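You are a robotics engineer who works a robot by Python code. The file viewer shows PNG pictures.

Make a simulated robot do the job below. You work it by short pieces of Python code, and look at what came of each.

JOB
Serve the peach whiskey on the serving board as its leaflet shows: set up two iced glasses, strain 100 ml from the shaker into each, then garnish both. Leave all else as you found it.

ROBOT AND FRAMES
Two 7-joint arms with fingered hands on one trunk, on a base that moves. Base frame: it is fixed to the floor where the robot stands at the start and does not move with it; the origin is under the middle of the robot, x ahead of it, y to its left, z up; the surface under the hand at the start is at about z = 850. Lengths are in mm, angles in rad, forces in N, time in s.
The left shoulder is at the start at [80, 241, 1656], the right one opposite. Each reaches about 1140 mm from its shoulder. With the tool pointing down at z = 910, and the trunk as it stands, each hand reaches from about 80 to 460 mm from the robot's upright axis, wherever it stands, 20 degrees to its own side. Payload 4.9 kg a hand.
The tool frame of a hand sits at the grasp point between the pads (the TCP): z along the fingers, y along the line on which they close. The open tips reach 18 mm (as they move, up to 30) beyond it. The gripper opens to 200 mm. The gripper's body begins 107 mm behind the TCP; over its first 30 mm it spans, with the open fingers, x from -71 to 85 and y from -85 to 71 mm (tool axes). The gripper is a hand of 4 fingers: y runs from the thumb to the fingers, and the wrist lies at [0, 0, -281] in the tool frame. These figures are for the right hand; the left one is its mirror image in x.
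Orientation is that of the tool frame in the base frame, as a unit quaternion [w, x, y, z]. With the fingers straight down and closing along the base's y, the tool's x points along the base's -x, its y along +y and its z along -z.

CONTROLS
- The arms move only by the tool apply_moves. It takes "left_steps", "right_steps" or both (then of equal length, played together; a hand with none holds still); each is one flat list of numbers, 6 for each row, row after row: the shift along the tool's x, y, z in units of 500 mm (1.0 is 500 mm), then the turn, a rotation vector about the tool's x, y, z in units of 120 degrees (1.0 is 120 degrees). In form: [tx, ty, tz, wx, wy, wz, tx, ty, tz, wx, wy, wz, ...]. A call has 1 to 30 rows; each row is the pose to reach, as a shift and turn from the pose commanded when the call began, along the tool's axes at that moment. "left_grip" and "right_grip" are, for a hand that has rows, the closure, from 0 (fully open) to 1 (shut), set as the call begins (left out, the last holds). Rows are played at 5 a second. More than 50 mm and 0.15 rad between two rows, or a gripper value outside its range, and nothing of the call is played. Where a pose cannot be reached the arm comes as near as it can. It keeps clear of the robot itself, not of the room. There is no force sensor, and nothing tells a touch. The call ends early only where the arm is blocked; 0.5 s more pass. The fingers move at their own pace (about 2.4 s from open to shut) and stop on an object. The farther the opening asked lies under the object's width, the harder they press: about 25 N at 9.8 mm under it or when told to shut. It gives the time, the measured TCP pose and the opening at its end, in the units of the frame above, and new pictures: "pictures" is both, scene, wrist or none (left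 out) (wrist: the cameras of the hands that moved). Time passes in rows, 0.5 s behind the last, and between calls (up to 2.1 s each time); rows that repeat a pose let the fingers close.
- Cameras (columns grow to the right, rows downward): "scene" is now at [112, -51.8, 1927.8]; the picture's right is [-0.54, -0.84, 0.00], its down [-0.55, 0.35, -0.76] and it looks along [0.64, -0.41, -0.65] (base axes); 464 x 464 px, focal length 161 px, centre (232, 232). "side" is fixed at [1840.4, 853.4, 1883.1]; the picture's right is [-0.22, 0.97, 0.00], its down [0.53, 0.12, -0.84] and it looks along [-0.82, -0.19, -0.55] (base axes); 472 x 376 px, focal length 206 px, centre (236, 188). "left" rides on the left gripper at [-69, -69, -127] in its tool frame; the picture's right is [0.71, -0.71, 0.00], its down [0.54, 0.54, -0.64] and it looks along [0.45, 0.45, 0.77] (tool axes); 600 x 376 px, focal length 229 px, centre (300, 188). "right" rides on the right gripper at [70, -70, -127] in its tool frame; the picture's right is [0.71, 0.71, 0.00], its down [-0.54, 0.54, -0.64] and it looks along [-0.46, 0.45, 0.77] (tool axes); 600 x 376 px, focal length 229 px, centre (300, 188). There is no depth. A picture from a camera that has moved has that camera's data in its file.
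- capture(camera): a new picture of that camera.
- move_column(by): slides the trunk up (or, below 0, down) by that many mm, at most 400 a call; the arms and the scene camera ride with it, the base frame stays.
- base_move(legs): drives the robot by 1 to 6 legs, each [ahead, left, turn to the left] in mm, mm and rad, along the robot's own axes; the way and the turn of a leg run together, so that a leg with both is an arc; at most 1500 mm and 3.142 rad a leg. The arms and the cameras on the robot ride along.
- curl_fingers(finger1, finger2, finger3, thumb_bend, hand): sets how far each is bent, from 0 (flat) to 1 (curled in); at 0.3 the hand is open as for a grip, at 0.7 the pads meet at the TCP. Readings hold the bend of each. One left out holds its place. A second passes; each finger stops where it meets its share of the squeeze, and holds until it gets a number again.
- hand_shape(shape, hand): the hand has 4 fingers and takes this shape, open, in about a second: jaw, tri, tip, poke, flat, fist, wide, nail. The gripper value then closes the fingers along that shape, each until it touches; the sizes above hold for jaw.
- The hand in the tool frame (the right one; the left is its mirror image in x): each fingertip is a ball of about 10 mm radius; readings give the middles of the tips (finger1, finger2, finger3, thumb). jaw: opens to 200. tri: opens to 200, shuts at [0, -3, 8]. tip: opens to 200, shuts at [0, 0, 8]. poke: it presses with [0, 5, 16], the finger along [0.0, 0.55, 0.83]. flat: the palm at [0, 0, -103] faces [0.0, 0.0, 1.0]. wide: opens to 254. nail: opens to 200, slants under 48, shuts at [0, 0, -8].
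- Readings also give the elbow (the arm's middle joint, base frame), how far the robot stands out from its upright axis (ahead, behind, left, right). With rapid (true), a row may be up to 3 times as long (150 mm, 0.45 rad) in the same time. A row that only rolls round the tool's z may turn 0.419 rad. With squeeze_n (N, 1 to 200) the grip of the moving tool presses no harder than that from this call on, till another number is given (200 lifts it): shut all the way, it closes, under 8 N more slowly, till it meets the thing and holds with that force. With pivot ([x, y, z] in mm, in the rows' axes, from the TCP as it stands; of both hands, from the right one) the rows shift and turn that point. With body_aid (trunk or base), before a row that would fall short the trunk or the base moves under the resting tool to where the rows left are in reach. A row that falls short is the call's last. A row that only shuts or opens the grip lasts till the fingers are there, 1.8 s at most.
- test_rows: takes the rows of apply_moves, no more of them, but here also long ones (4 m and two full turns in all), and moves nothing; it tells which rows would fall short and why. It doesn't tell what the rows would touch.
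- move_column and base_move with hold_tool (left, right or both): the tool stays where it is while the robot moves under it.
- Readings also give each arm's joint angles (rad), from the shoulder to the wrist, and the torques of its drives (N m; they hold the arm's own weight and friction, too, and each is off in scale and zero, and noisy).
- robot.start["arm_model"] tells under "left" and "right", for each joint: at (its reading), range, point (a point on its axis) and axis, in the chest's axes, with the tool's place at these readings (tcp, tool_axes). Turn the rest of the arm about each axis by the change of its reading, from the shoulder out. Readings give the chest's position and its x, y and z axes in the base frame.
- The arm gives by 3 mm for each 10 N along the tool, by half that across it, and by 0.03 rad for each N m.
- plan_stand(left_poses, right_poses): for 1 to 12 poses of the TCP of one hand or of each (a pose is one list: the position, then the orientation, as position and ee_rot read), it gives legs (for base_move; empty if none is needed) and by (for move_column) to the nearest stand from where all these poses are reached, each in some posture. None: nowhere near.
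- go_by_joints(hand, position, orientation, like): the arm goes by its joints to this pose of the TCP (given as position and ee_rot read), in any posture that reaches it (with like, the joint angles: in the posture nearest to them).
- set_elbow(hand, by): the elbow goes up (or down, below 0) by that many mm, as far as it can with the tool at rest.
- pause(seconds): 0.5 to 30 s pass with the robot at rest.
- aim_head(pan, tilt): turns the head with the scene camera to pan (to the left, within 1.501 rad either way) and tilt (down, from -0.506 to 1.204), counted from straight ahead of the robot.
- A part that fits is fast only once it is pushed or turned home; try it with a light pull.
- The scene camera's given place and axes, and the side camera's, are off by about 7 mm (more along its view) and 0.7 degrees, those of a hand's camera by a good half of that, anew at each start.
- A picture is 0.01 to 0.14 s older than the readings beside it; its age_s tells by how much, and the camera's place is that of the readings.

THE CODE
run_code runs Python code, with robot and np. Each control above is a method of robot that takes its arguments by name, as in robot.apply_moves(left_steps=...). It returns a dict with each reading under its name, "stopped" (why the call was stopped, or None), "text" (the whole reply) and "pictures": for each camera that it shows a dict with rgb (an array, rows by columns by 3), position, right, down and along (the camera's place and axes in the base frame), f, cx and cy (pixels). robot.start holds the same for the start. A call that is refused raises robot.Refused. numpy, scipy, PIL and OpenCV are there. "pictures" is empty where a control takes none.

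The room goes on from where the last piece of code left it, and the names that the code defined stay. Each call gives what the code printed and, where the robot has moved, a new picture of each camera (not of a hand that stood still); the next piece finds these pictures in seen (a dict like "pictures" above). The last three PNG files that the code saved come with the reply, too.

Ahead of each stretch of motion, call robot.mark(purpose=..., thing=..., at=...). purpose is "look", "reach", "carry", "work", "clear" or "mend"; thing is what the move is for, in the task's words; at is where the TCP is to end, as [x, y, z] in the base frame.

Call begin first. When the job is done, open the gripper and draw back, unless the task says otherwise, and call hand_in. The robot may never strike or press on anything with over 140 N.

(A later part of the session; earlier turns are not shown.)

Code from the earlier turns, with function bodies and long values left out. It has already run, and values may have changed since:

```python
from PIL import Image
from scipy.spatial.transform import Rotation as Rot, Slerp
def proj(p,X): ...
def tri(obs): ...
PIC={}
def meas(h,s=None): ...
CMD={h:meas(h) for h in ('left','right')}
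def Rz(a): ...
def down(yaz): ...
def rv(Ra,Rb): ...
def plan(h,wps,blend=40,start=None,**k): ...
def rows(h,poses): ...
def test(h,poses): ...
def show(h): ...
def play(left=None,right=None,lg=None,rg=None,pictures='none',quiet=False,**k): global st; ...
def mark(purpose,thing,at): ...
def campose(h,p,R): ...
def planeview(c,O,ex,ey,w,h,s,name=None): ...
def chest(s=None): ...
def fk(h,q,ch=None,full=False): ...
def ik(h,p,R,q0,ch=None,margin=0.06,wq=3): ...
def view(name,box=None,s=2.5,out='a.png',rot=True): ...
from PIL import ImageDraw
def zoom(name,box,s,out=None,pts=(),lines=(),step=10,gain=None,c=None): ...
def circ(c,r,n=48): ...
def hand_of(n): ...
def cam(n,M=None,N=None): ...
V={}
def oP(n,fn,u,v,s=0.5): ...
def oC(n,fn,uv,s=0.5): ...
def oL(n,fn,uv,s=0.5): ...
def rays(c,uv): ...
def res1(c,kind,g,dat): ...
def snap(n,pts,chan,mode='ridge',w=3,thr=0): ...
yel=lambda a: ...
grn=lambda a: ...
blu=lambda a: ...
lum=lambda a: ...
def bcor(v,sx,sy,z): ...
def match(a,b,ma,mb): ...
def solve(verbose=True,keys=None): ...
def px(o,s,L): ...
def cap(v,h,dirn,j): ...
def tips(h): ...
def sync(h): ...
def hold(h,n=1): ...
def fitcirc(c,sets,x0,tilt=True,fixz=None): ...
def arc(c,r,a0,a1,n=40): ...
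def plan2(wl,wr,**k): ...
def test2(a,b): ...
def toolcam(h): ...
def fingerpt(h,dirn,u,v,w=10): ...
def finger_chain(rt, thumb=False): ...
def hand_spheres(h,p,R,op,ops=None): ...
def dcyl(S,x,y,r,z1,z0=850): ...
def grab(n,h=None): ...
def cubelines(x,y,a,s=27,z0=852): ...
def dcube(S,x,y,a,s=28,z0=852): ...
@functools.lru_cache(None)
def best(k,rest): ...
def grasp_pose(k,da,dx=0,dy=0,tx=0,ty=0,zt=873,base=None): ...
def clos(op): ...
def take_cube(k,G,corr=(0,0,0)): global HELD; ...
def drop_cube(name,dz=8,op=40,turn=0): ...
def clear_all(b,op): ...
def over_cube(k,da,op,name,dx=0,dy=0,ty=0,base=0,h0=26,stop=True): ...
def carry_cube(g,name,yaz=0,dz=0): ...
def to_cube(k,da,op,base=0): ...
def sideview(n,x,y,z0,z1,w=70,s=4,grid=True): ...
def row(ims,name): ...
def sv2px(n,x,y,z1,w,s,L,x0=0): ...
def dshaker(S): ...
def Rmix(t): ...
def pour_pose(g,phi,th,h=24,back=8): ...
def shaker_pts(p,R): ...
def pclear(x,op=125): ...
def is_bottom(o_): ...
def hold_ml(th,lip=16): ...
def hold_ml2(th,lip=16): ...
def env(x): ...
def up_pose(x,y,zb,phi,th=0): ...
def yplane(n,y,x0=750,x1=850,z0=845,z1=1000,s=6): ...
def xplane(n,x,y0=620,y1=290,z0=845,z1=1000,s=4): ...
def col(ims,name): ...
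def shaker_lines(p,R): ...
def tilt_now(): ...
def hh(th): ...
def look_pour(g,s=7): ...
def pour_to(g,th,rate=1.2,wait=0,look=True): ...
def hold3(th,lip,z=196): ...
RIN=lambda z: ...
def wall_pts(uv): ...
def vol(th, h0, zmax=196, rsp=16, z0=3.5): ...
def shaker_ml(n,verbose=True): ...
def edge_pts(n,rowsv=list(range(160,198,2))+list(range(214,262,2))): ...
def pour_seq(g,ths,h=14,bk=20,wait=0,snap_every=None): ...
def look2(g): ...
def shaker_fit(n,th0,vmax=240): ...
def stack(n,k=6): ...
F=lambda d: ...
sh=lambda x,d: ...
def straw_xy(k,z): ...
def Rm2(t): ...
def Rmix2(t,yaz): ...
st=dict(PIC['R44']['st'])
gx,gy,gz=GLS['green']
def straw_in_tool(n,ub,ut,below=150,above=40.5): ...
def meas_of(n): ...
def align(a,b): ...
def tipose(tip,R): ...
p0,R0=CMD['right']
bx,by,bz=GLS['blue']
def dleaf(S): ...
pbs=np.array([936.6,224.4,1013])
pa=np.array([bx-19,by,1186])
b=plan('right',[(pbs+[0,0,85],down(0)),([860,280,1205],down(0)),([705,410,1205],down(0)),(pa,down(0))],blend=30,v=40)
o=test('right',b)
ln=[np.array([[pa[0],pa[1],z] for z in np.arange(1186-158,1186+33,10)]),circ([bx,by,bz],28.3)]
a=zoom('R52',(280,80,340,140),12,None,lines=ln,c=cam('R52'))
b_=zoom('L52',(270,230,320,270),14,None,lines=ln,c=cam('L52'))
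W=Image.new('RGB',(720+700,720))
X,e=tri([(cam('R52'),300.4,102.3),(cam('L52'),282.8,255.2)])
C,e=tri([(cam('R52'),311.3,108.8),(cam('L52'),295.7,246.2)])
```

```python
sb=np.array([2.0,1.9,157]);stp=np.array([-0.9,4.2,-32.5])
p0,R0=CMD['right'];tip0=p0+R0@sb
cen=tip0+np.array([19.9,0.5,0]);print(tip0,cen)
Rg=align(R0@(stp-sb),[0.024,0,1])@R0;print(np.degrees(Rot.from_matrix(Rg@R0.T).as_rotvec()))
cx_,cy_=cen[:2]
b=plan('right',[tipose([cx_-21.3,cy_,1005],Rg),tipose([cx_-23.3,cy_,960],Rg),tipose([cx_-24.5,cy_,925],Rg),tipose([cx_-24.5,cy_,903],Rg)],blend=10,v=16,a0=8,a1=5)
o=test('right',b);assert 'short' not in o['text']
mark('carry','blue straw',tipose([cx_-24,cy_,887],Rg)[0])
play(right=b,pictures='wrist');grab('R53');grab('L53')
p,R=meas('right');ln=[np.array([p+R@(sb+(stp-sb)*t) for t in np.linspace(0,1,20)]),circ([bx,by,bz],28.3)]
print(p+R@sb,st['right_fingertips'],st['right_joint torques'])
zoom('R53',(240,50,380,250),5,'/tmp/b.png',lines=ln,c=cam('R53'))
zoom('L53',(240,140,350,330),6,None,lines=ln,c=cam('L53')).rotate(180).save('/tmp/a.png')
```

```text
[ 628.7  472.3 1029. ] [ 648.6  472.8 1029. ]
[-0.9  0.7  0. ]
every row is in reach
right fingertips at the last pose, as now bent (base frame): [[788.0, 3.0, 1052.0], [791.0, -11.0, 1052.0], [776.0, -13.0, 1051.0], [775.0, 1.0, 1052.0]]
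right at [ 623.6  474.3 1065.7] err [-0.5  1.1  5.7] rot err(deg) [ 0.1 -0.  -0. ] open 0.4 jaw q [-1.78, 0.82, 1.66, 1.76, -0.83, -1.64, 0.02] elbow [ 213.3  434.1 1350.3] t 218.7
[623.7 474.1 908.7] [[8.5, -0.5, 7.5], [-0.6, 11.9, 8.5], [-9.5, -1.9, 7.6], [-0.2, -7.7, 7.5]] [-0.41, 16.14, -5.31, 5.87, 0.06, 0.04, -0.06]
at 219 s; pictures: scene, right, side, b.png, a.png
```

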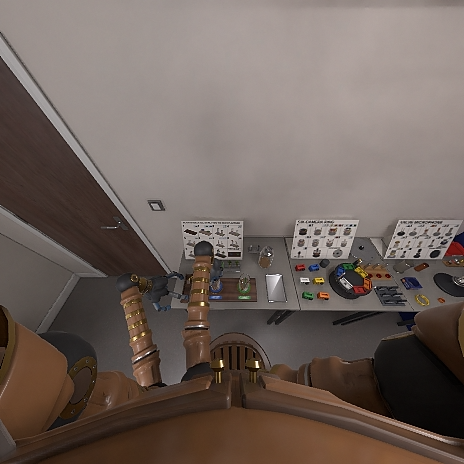

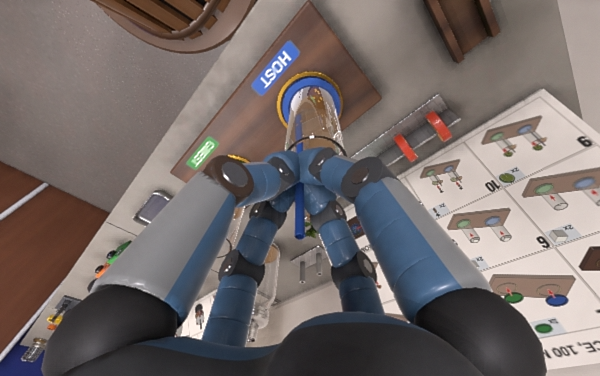

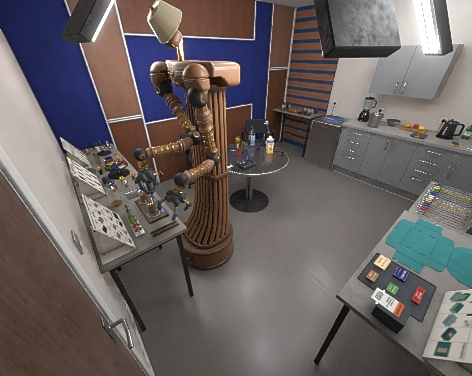

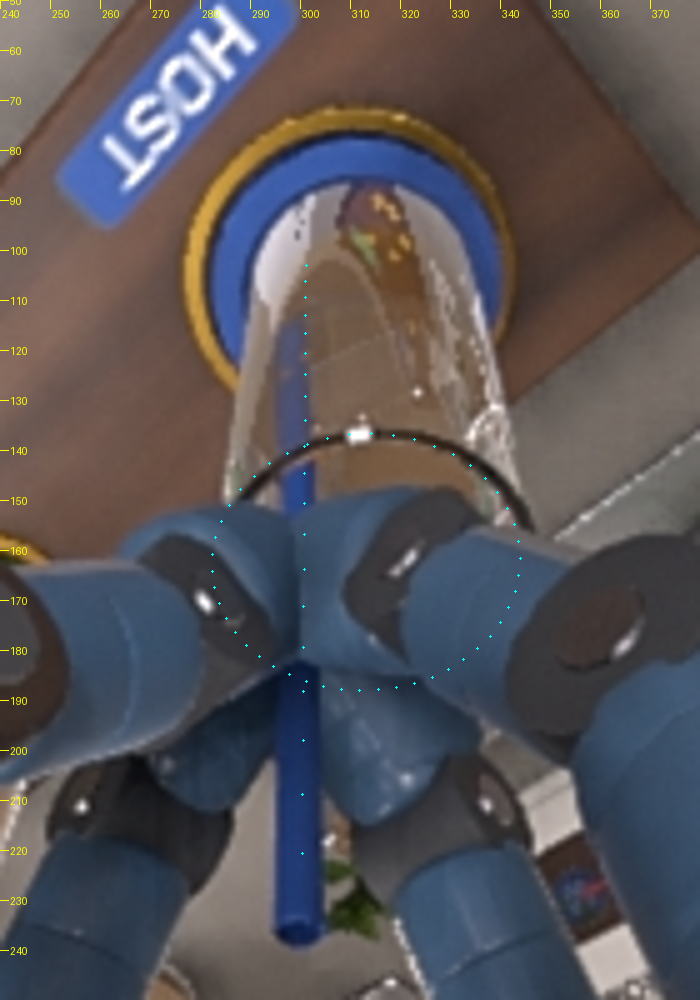

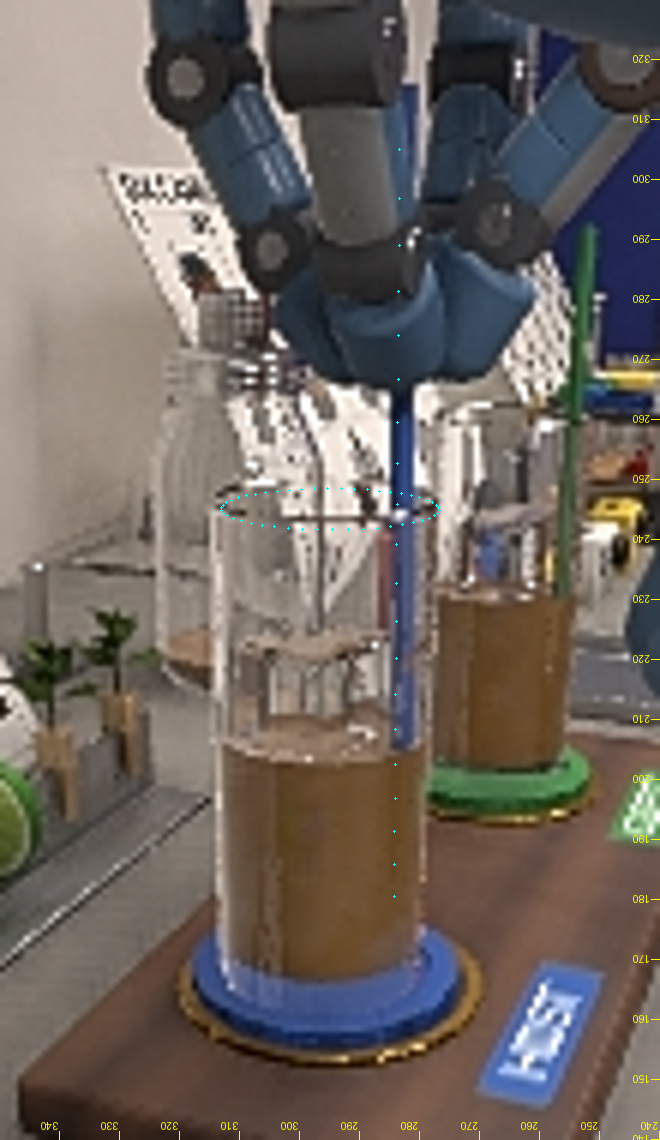

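```python
c=cam('L53')
X,e=tri([(cam('R53'),299.6,236.3),(cam('L53'),282.6,315.7)]);print('top',X,e,'tip z',X[2]-190)
print([k for k in V if k[0] in 'ci'])
print({k:round(float(V[k]),1) for k in V if k[0] in 'ci'})
names=[n for n in PIC if n[0] in 'LR' and 'tool' not in n]
for n in names:
    c=cam(n);d=np.array([bx,by,905])-c['position']
    if d@c['along']>0:
        u,v=proj(c,[bx,by,905])
        if 0<u<600 and 0<v<330: print(n,np.round([u,v]),round(np.linalg.norm(d)),'el',round(np.degrees(np.arctan2(-d[2],np.hypot(*d[:2])))),'az',round(np.degrees(np.arctan2(d[1],d[0]))),PIC[n].get('st',{}).get('time'))
zoom('R53',(275,80,350,170),12,'/tmp/b.png',c=cam('R53'),gain=2.0)
```

```text
top [ 627.2  474.6 1110.8] [array([0.1, 0. ]), array([-0., -0.])] tip z 920.8498068756014
['cgx', 'cgy', 'cbx', 'cby', 'cz', 'cr', 'cri', 'cz0']
{'cgx': 693.7, 'cgy': 662.8, 'cbx': 593.6, 'cby': 662.9, 'cz': 873.0, 'cr': 39.9, 'cri': 31.6, 'cz0': 864.7}
L3 [145.  69.] 274 el 52 az -57 None
L4 [ 79. 208.] 279 el 30 az -53 13.7
L5 [ 32. 256.] 255 el 21 az -53 16.7
L6 [306. 180.] 145 el 52 az 3 19.1
L7 [307. 189.] 141 el 49 az 2 20.1
L8 [301. 155.] 171 el 58 az 1 22.8
L10 [585. 182.] 235 el 29 az 63 30.6
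L11 [535. 154.] 252 el 37 az 62 34.2
L15 [301. 112.] 237 el 68 az 0 48.0
R15 [564. 164.] 447 el 30 az 73 48.0
L16 [298. 118.] 228 el 67 az -1 49.1
R16 [563. 164.] 447 el 30 az 73 49.1
L17 [297. 183.] 404 el 26 az -69 54.6
R17 [457. 153.] 315 el 39 az 58 54.6
R18 [462. 158.] 310 el 38 az 59 55.7
L18 [297. 183.] 404 el 26 az -69 55.7
R19 [457. 161.] 310 el 38 az 58 57.0
L19 [297. 183.] 404 el 26 az -69 57.0
L20 [297. 183.] 403 el 26 az -69 61.3
R21 [592. 306.] 499 el 15 az 79 63.3
R22 [302. 108.] 285 el 70 az 36 69.9
L22 [296. 183.] 404 el 26 az -69 69.9
R23 [300. 110.] 276 el 69 az 36 72.0
L23 [296. 183.] 404 el 26 az -69 72.0
R25 [475.  25.] 308 el 56 az 54 81.2
L25 [296. 183.] 404 el 26 az -69 81.2
L26 [296. 183.] 404 el 26 az -69 83.7
R28 [295. 108.] 276 el 69 az -49 92.6
R29 [297. 108.] 276 el 69 az -49 94.3
L29 [296. 183.] 404 el 26 az -69 94.3
L32 [296. 183.] 404 el 26 az -69 105.5
R33 [297. 108.] 276 el 69 az -48 114.1
R34 [297. 108.] 276 el 69 az -48 115.2
L34 [296. 183.] 404 el 26 az -69 115.2
L36 [296. 183.] 404 el 26 az -69 124.6
L40 [296. 183.] 403 el 26 az -69 141.5
Lp1 [296. 183.] 403 el 26 az -69 143.0
Lp2 [296. 183.] 403 el 26 az -69 144.7
Lp3 [296. 182.] 403 el 26 az -69 146.4
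Lp4 [296. 182.] 403 el 26 az -69 147.9
Lp5 [296. 182.] 403 el 26 az -69 149.4
Lq1 [296. 182.] 403 el 26 az -69 None
Lp6 [296. 182.] 403 el 26 az -69 153.5
Lq2 [296. 182.] 403 el 26 az -69 None
Lp7 [296. 182.] 403 el 26 az -69 157.0
Lp8 [296. 182.] 403 el 26 az -69 161.3
Lp9 [296. 182.] 403 el 26 az -69 165.4
Lp10 [296. 182.] 402 el 26 az -69 169.3
Lp11 [296. 182.] 402 el 26 az -69 175.4
Lp12 [296. 182.] 402 el 26 az -69 178.1
L47 [296. 182.] 404 el 26 az -69 201.8
L48 [296. 182.] 404 el 26 az -69 204.1
L50 [295. 182.] 403 el 26 az -69 209.9
R52 [308.  85.] 422 el 74 az -40 216.2
L52 [296. 182.] 403 el 26 az -69 216.2
R53 [311. 116.] 311 el 67 az -41 218.7
L53 [296. 182.] 403 el 26 az -69 218.7
at 219 s; pictures: b.png
```

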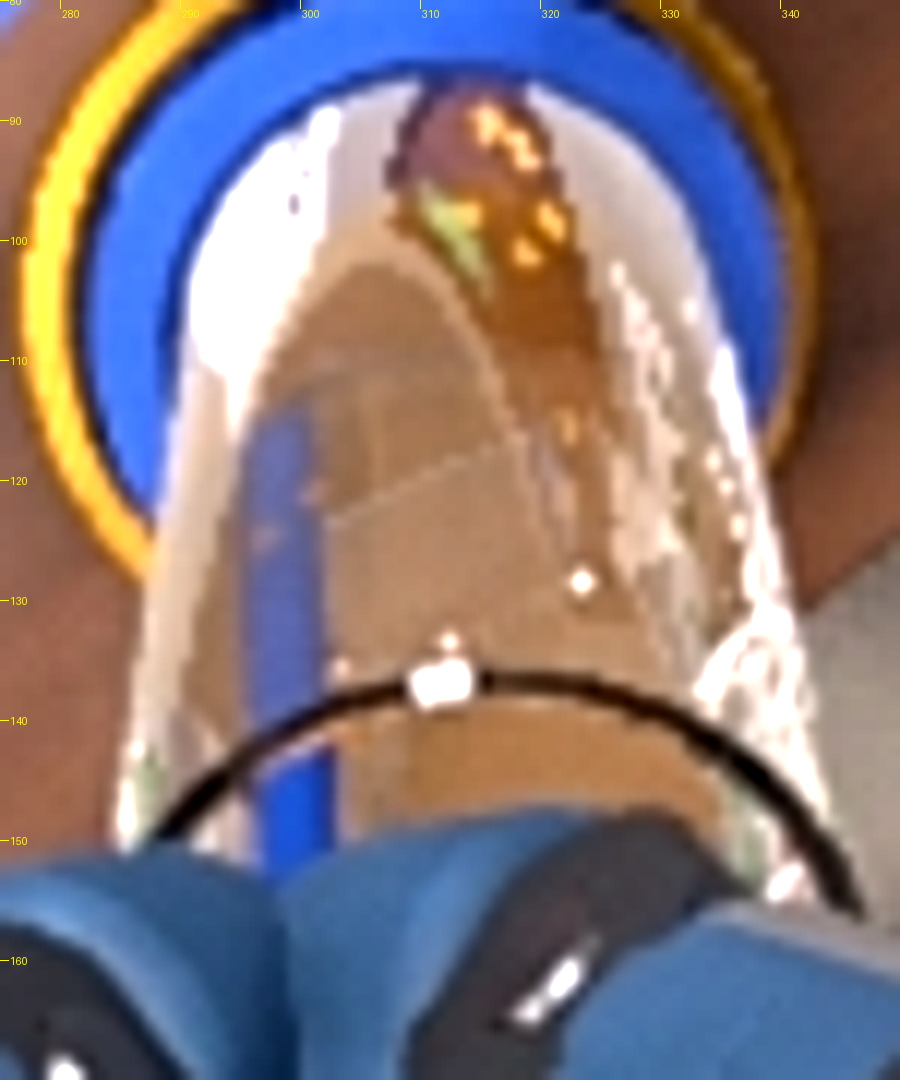

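```python
ims=[sideview(n,bx,by,875,1025,w=40,s=5) for n in ('L22','L23','L25','L29','L34','L36','L40','Lp12','L50')]
W=Image.new('RGB',(400*5,750*2))
for i,im in enumerate(ims): W.paste(im,((i%5)*400,(i//5)*750))
W.save('/tmp/a.png')
def topview(n,x,y,z,w=40,s=6):
    im=Image.fromarray(planeview(cam(n),[x+w,y+w,z],[0,-1,0],[-1,0,0],2*w,2*w,s));d=ImageDraw.Draw(im)
    for a in np.radians(np.arange(0,360,10)): 
        u,v=(w-27*np.sin(a))*s,(w-27*np.cos(a))*s;d.ellipse([u-1,v-1,u+1,v+1],fill='cyan')
    d.text((4,4),'%s z%.0f'%(n,z),fill='red');return im
ims=[topview(n,bx,by,z) for n,z in (('R25',916),('R28',916),('R29',916),('R33',944),('R34',944),('R52',972))]
W=Image.new('RGB',(480*3,480*2))
for i,im in enumerate(ims): W.paste(im,((i%3)*480,(i//3)*480))
W.save('/tmp/b.png')
```

```text
at 219 s; pictures: a.png, b.png
```

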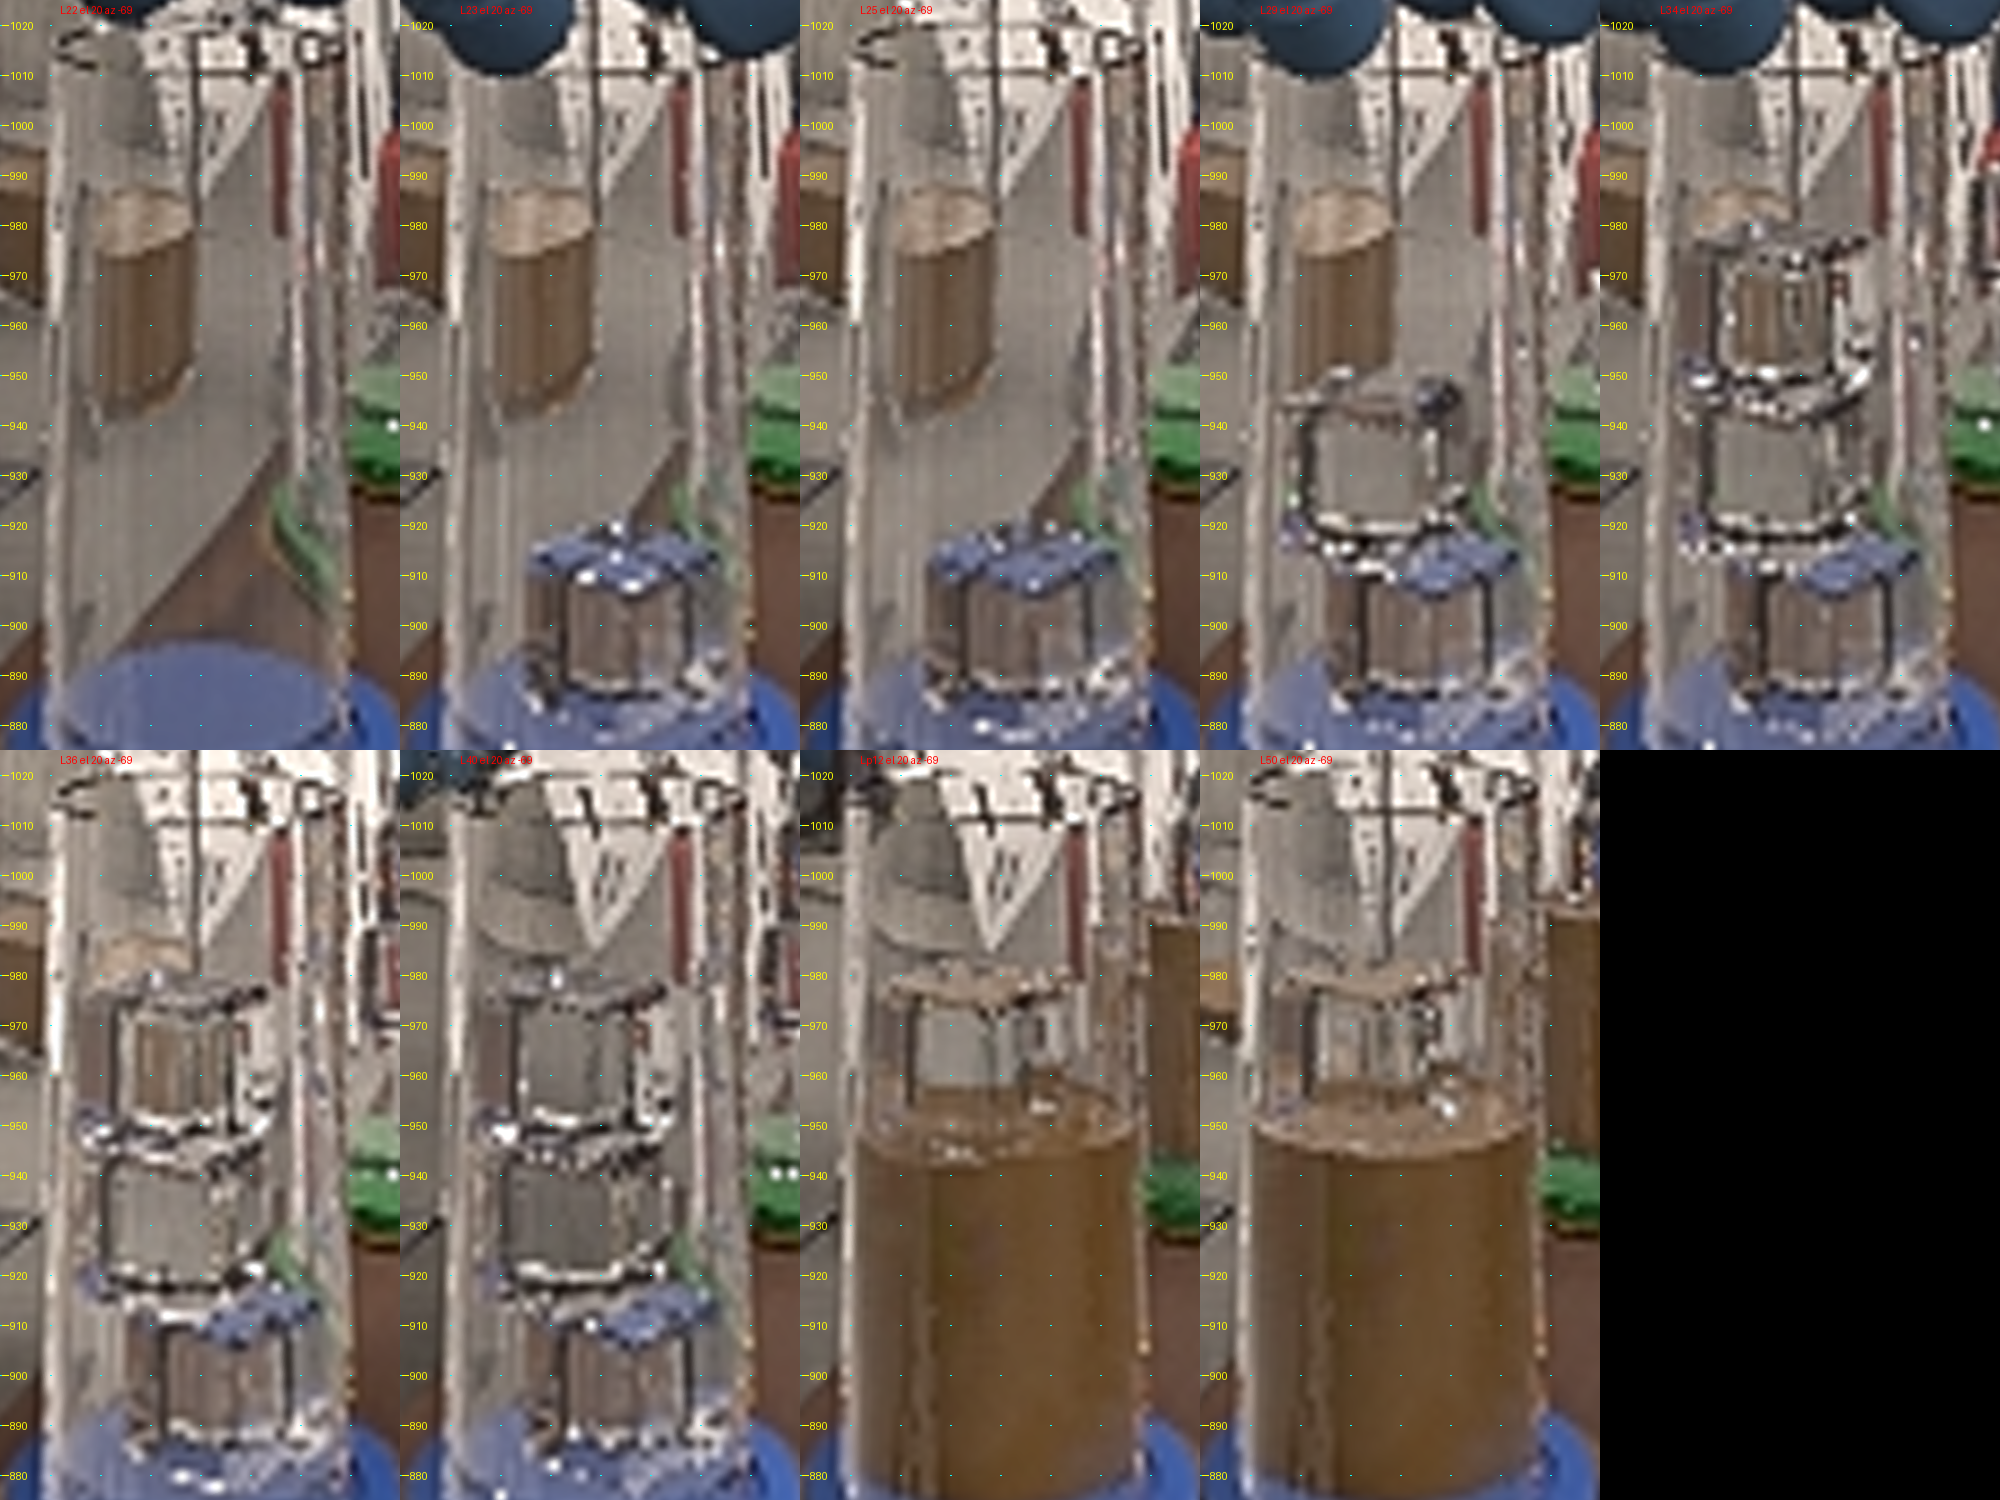

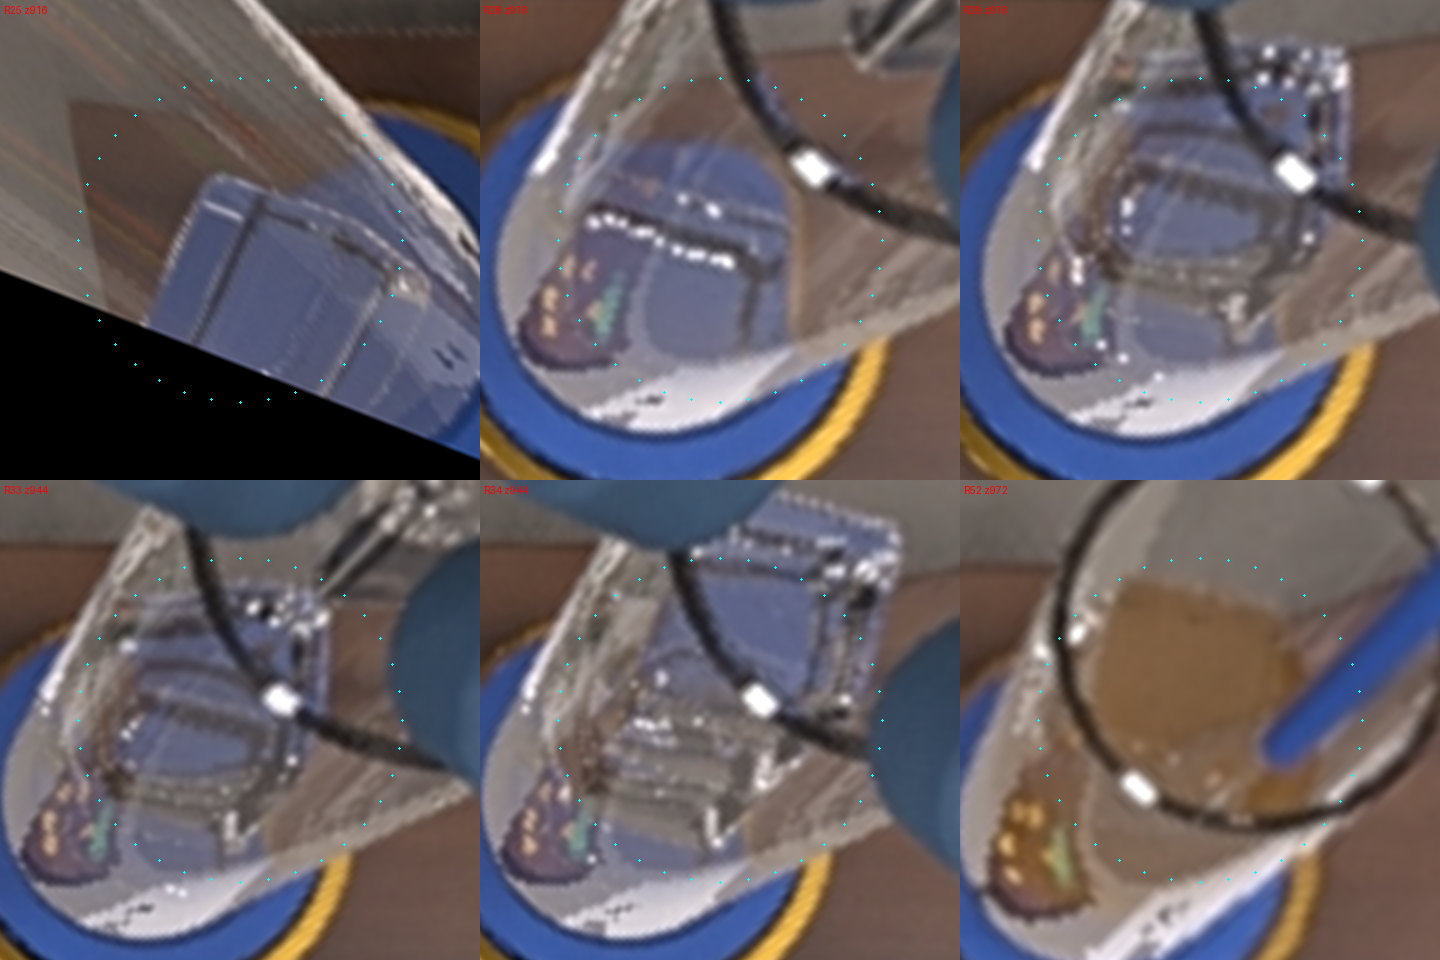

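```python
def cube_lines(x,y,th,z0,a=30):
    R=Rz(th);out=[];h=a/2
    cs=[np.array([sx*h,sy*h,0]) for sx,sy in ((1,1),(-1,1),(-1,-1),(1,-1))]
    for i in range(4):
        for z in (z0,z0+a): out.append(np.array([R@(cs[i]+(cs[(i+1)%4]-cs[i])*t)+[x,y,z] for t in np.linspace(0,1,12 if z>z0 else 5)]))
        out.append(np.array([R@cs[i]+[x,y,z0+a*t] for t in np.linspace(0,1,8)]))
    return out
L=cube_lines(bx-6.5,by+1.0,-18,886)+[circ([bx,by,bz],28.3),circ([bx,by,875],40)]
ims=[]
for n in ('R23','R25','R28','L25','R22','R29'):
    u,v=proj(cam(n),[bx-5,by,905]);w=34 if n[0]=='R' else 22
    box=(int(u-w),int(v-w),int(u+w),int(v+w));ims.append(zoom(n,box,620/(2*w),None,lines=L,c=cam(n),gain=1.6))
W=Image.new('RGB',(620*3,620*2))
for i,im in enumerate(ims): W.paste(im,((i%3)*620,(i//3)*620))
W.save('/tmp/a.png')
```

```text
at 219 s; pictures: a.png
```

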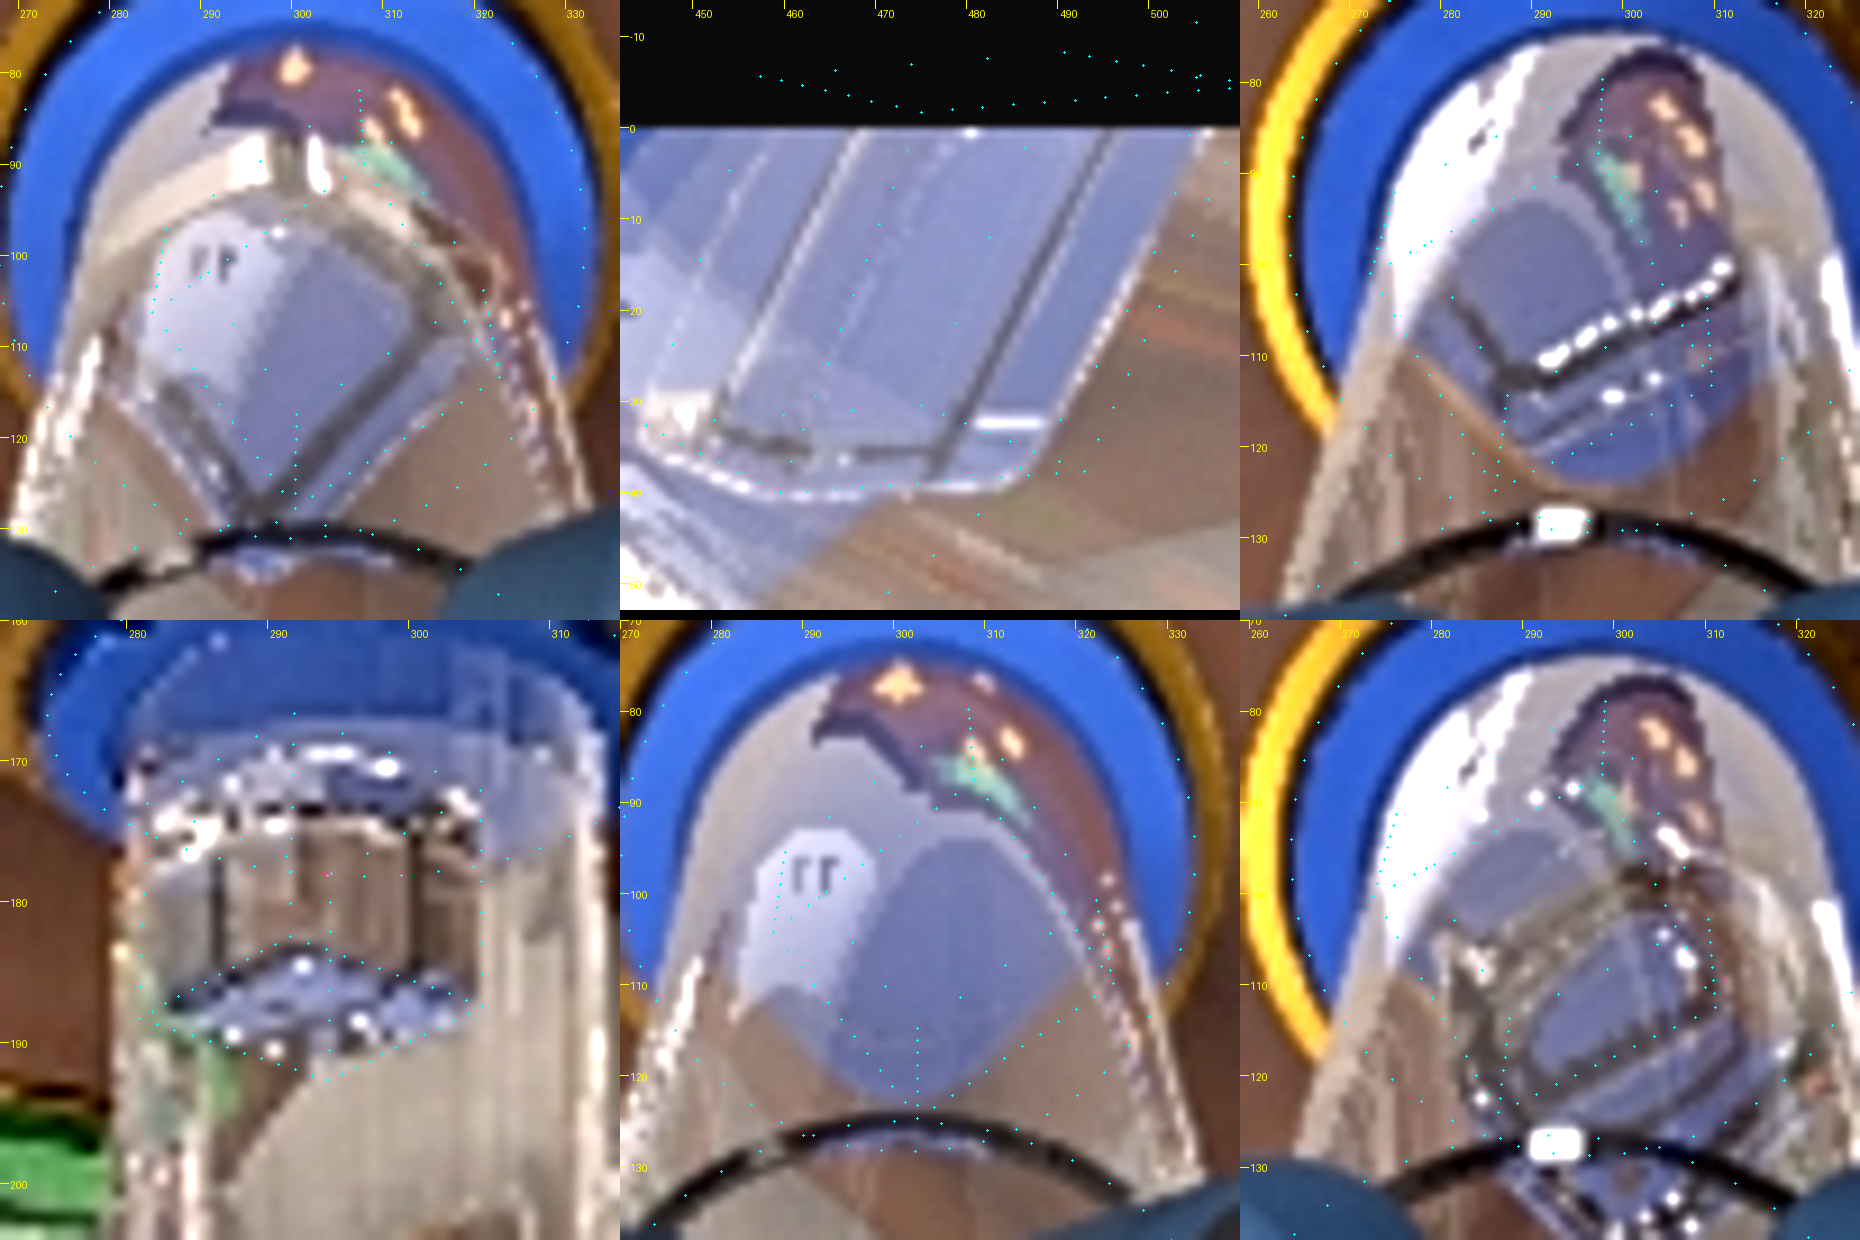

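```python
sb=np.array([2.0,1.9,157])+ (stp-sb)/np.linalg.norm(stp-sb)*10; stp=np.array([-1.05,4.3,-42.8])
R0=CMD['right'][1];Rv=align(R0@(stp-sb),[0.004,0,1])@R0
def wall(az,z,r=23.0,R=None): return tipose([cx_+r*np.cos(np.radians(az)),cy_+r*np.sin(np.radians(az)),z],Rv if R is None else R)
w=[wall(180,925,24,R0),wall(195,926),wall(210,926),wall(224,925),wall(224,891)]
b=plan('right',w,blend=3,v=10,a0=8,a1=5)
for p,R in b: print(np.round(p+R@sb-[cx_,cy_,0],1))
o=test('right',b);assert 'short' not in o['text']
mark('mend','blue straw',b[-1][0])
play(right=b,pictures='wrist');grab('R54');grab('L54')
p,R=meas('right');ln=[np.array([p+R@(sb+(stp-sb)*t) for t in np.linspace(0,1,20)]),circ([bx,by,bz],28.3)]
print(p+R@sb,st['right_fingertips'],st['right_joint torques'])
zoom('R54',(240,50,380,250),5,'/tmp/b.png',lines=ln,c=cam('R54'))
zoom('L54',(240,140,350,330),6,None,lines=ln,c=cam('L54')).rotate(180).save('/tmp/a.png')
```

```text
[-24.1   0.  919.6]
[-22.7  -4.3 925.7]
[-19.1 -12.5 925.7]
[-16.5 -16.  919.5]
[-16.5 -16.  910.7]
[-16.5 -16.  901.9]
[-16.5 -16.  894.6]
[-16.5 -16.  891. ]
every row is in reach
right fingertips at the last pose, as now bent (base frame): [[782.0, -14.0, 1031.0], [786.0, -28.0, 1030.0], [769.0, -27.0, 1030.0], [770.0, -15.0, 1031.0]]
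right at [ 628.9  456.7 1037.5] err [-0.  -0.5 -0.5] rot err(deg) [-0.   0.1 -0. ] open 0.2 jaw q [-1.79, 0.79, 1.7, 1.74, -0.79, -1.59, 0.01] elbow [ 211.7  424.7 1334.6] t 221.4
[631.7 456.2 890.5] [[9.3, 0.3, 7.9], [-0.6, 11.9, 8.5], [-10.9, 0.1, 7.9], [-0.2, -8.8, 7.7]] [0.32, 19.72, -11.14, 10.3, 0.04, -0.03, -0.03]
at 221 s; pictures: scene, right, side, b.png, a.png
```

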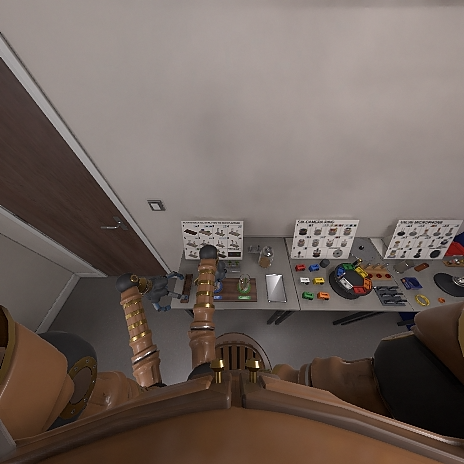

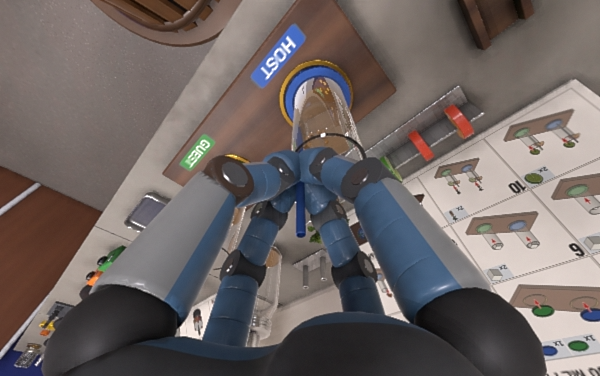

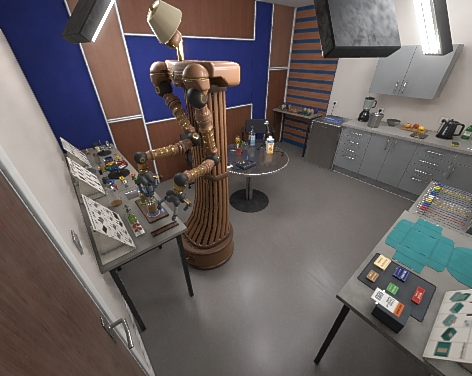

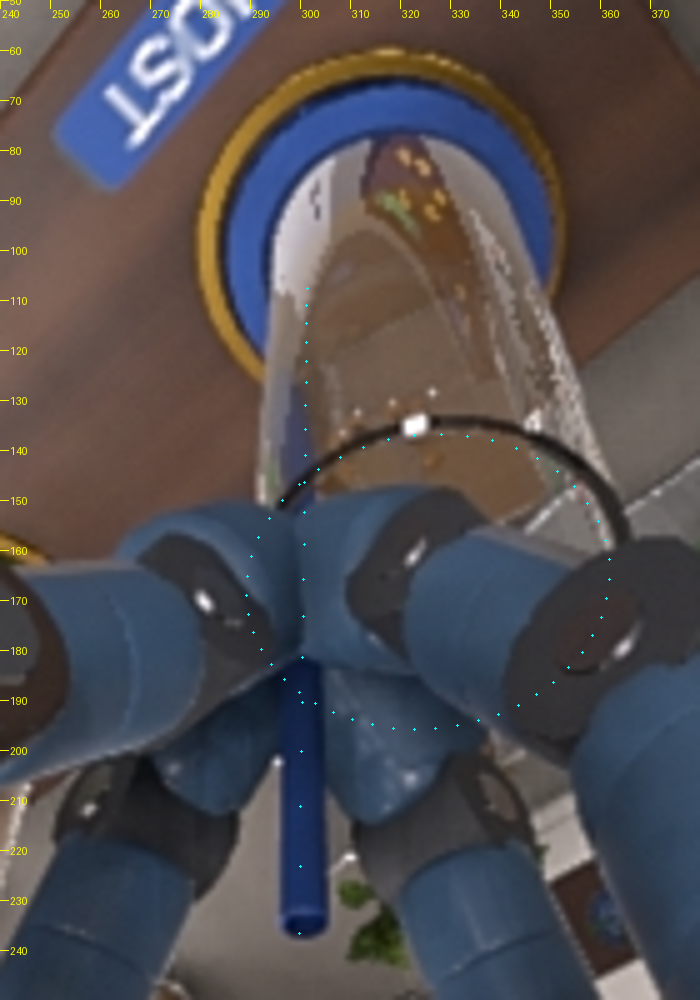

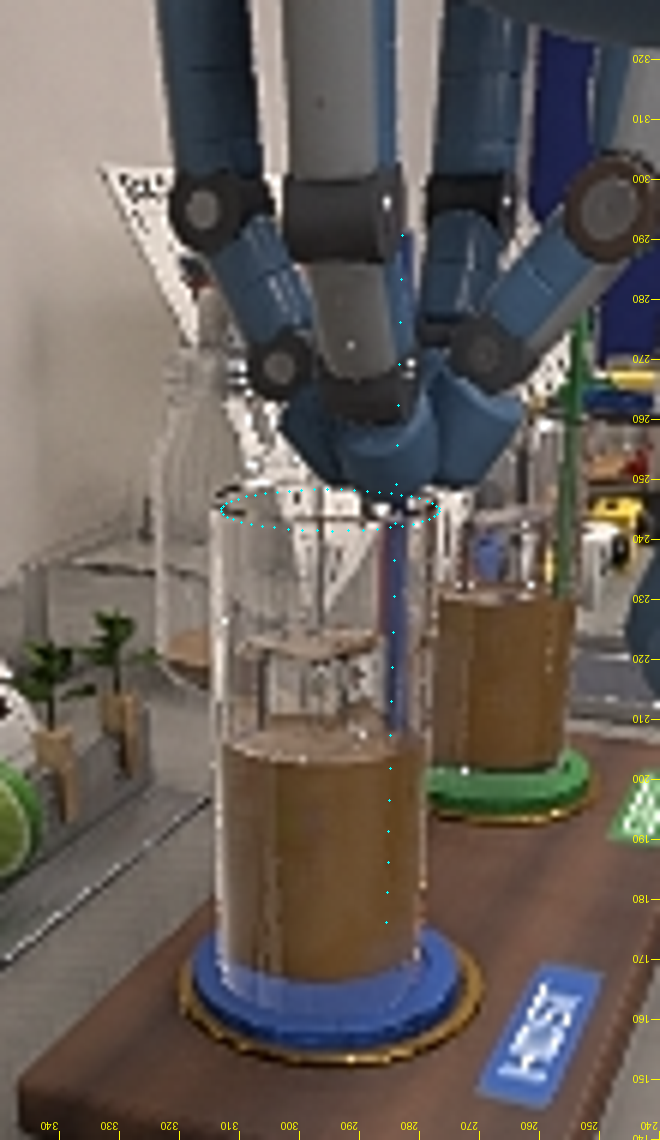

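```python
b=[wall(a,891,23.2) for a in (222,215,206,197,188,181,177,176)]
mark('work','blue straw',b[-1][0])
play(right=b,squeeze_n=18,pictures='wrist');grab('R55');grab('L55')
p,R=meas('right');ln=[np.array([p+R@(sb+(stp-sb)*t) for t in np.linspace(0,1,20)]),circ([bx,by,bz],28.3)]
print(p+R@sb,st['right_fingertips'],st['right_joint torques'])
zoom('R55',(240,50,380,250),5,'/tmp/b.png',lines=ln,c=cam('R55'))
zoom('L55',(240,140,350,330),6,None,lines=ln,c=cam('L55')).rotate(180).save('/tmp/a.png')
```

```text
right at [ 622.3  475.6 1037.2] err [ 0.   0.8 -0.8] rot err(deg) [-0.2  0.1 -0. ] open 0.3 jaw q [-1.8, 0.8, 1.7, 1.72, -0.81, -1.58, 0.05] elbow [ 206.   428.6 1341.7] t 223.4
[625.2 474.7 890.2] [[8.0, 0.4, 7.1], [-0.6, 11.9, 8.5], [-9.3, -0.5, 7.9], [-0.2, -6.6, 7.0]] [-0.58, 19.9, -11.06, 10.29, 0.11, -0.05, -0.03]
at 223 s; pictures: scene, right, side, b.png, a.png
```

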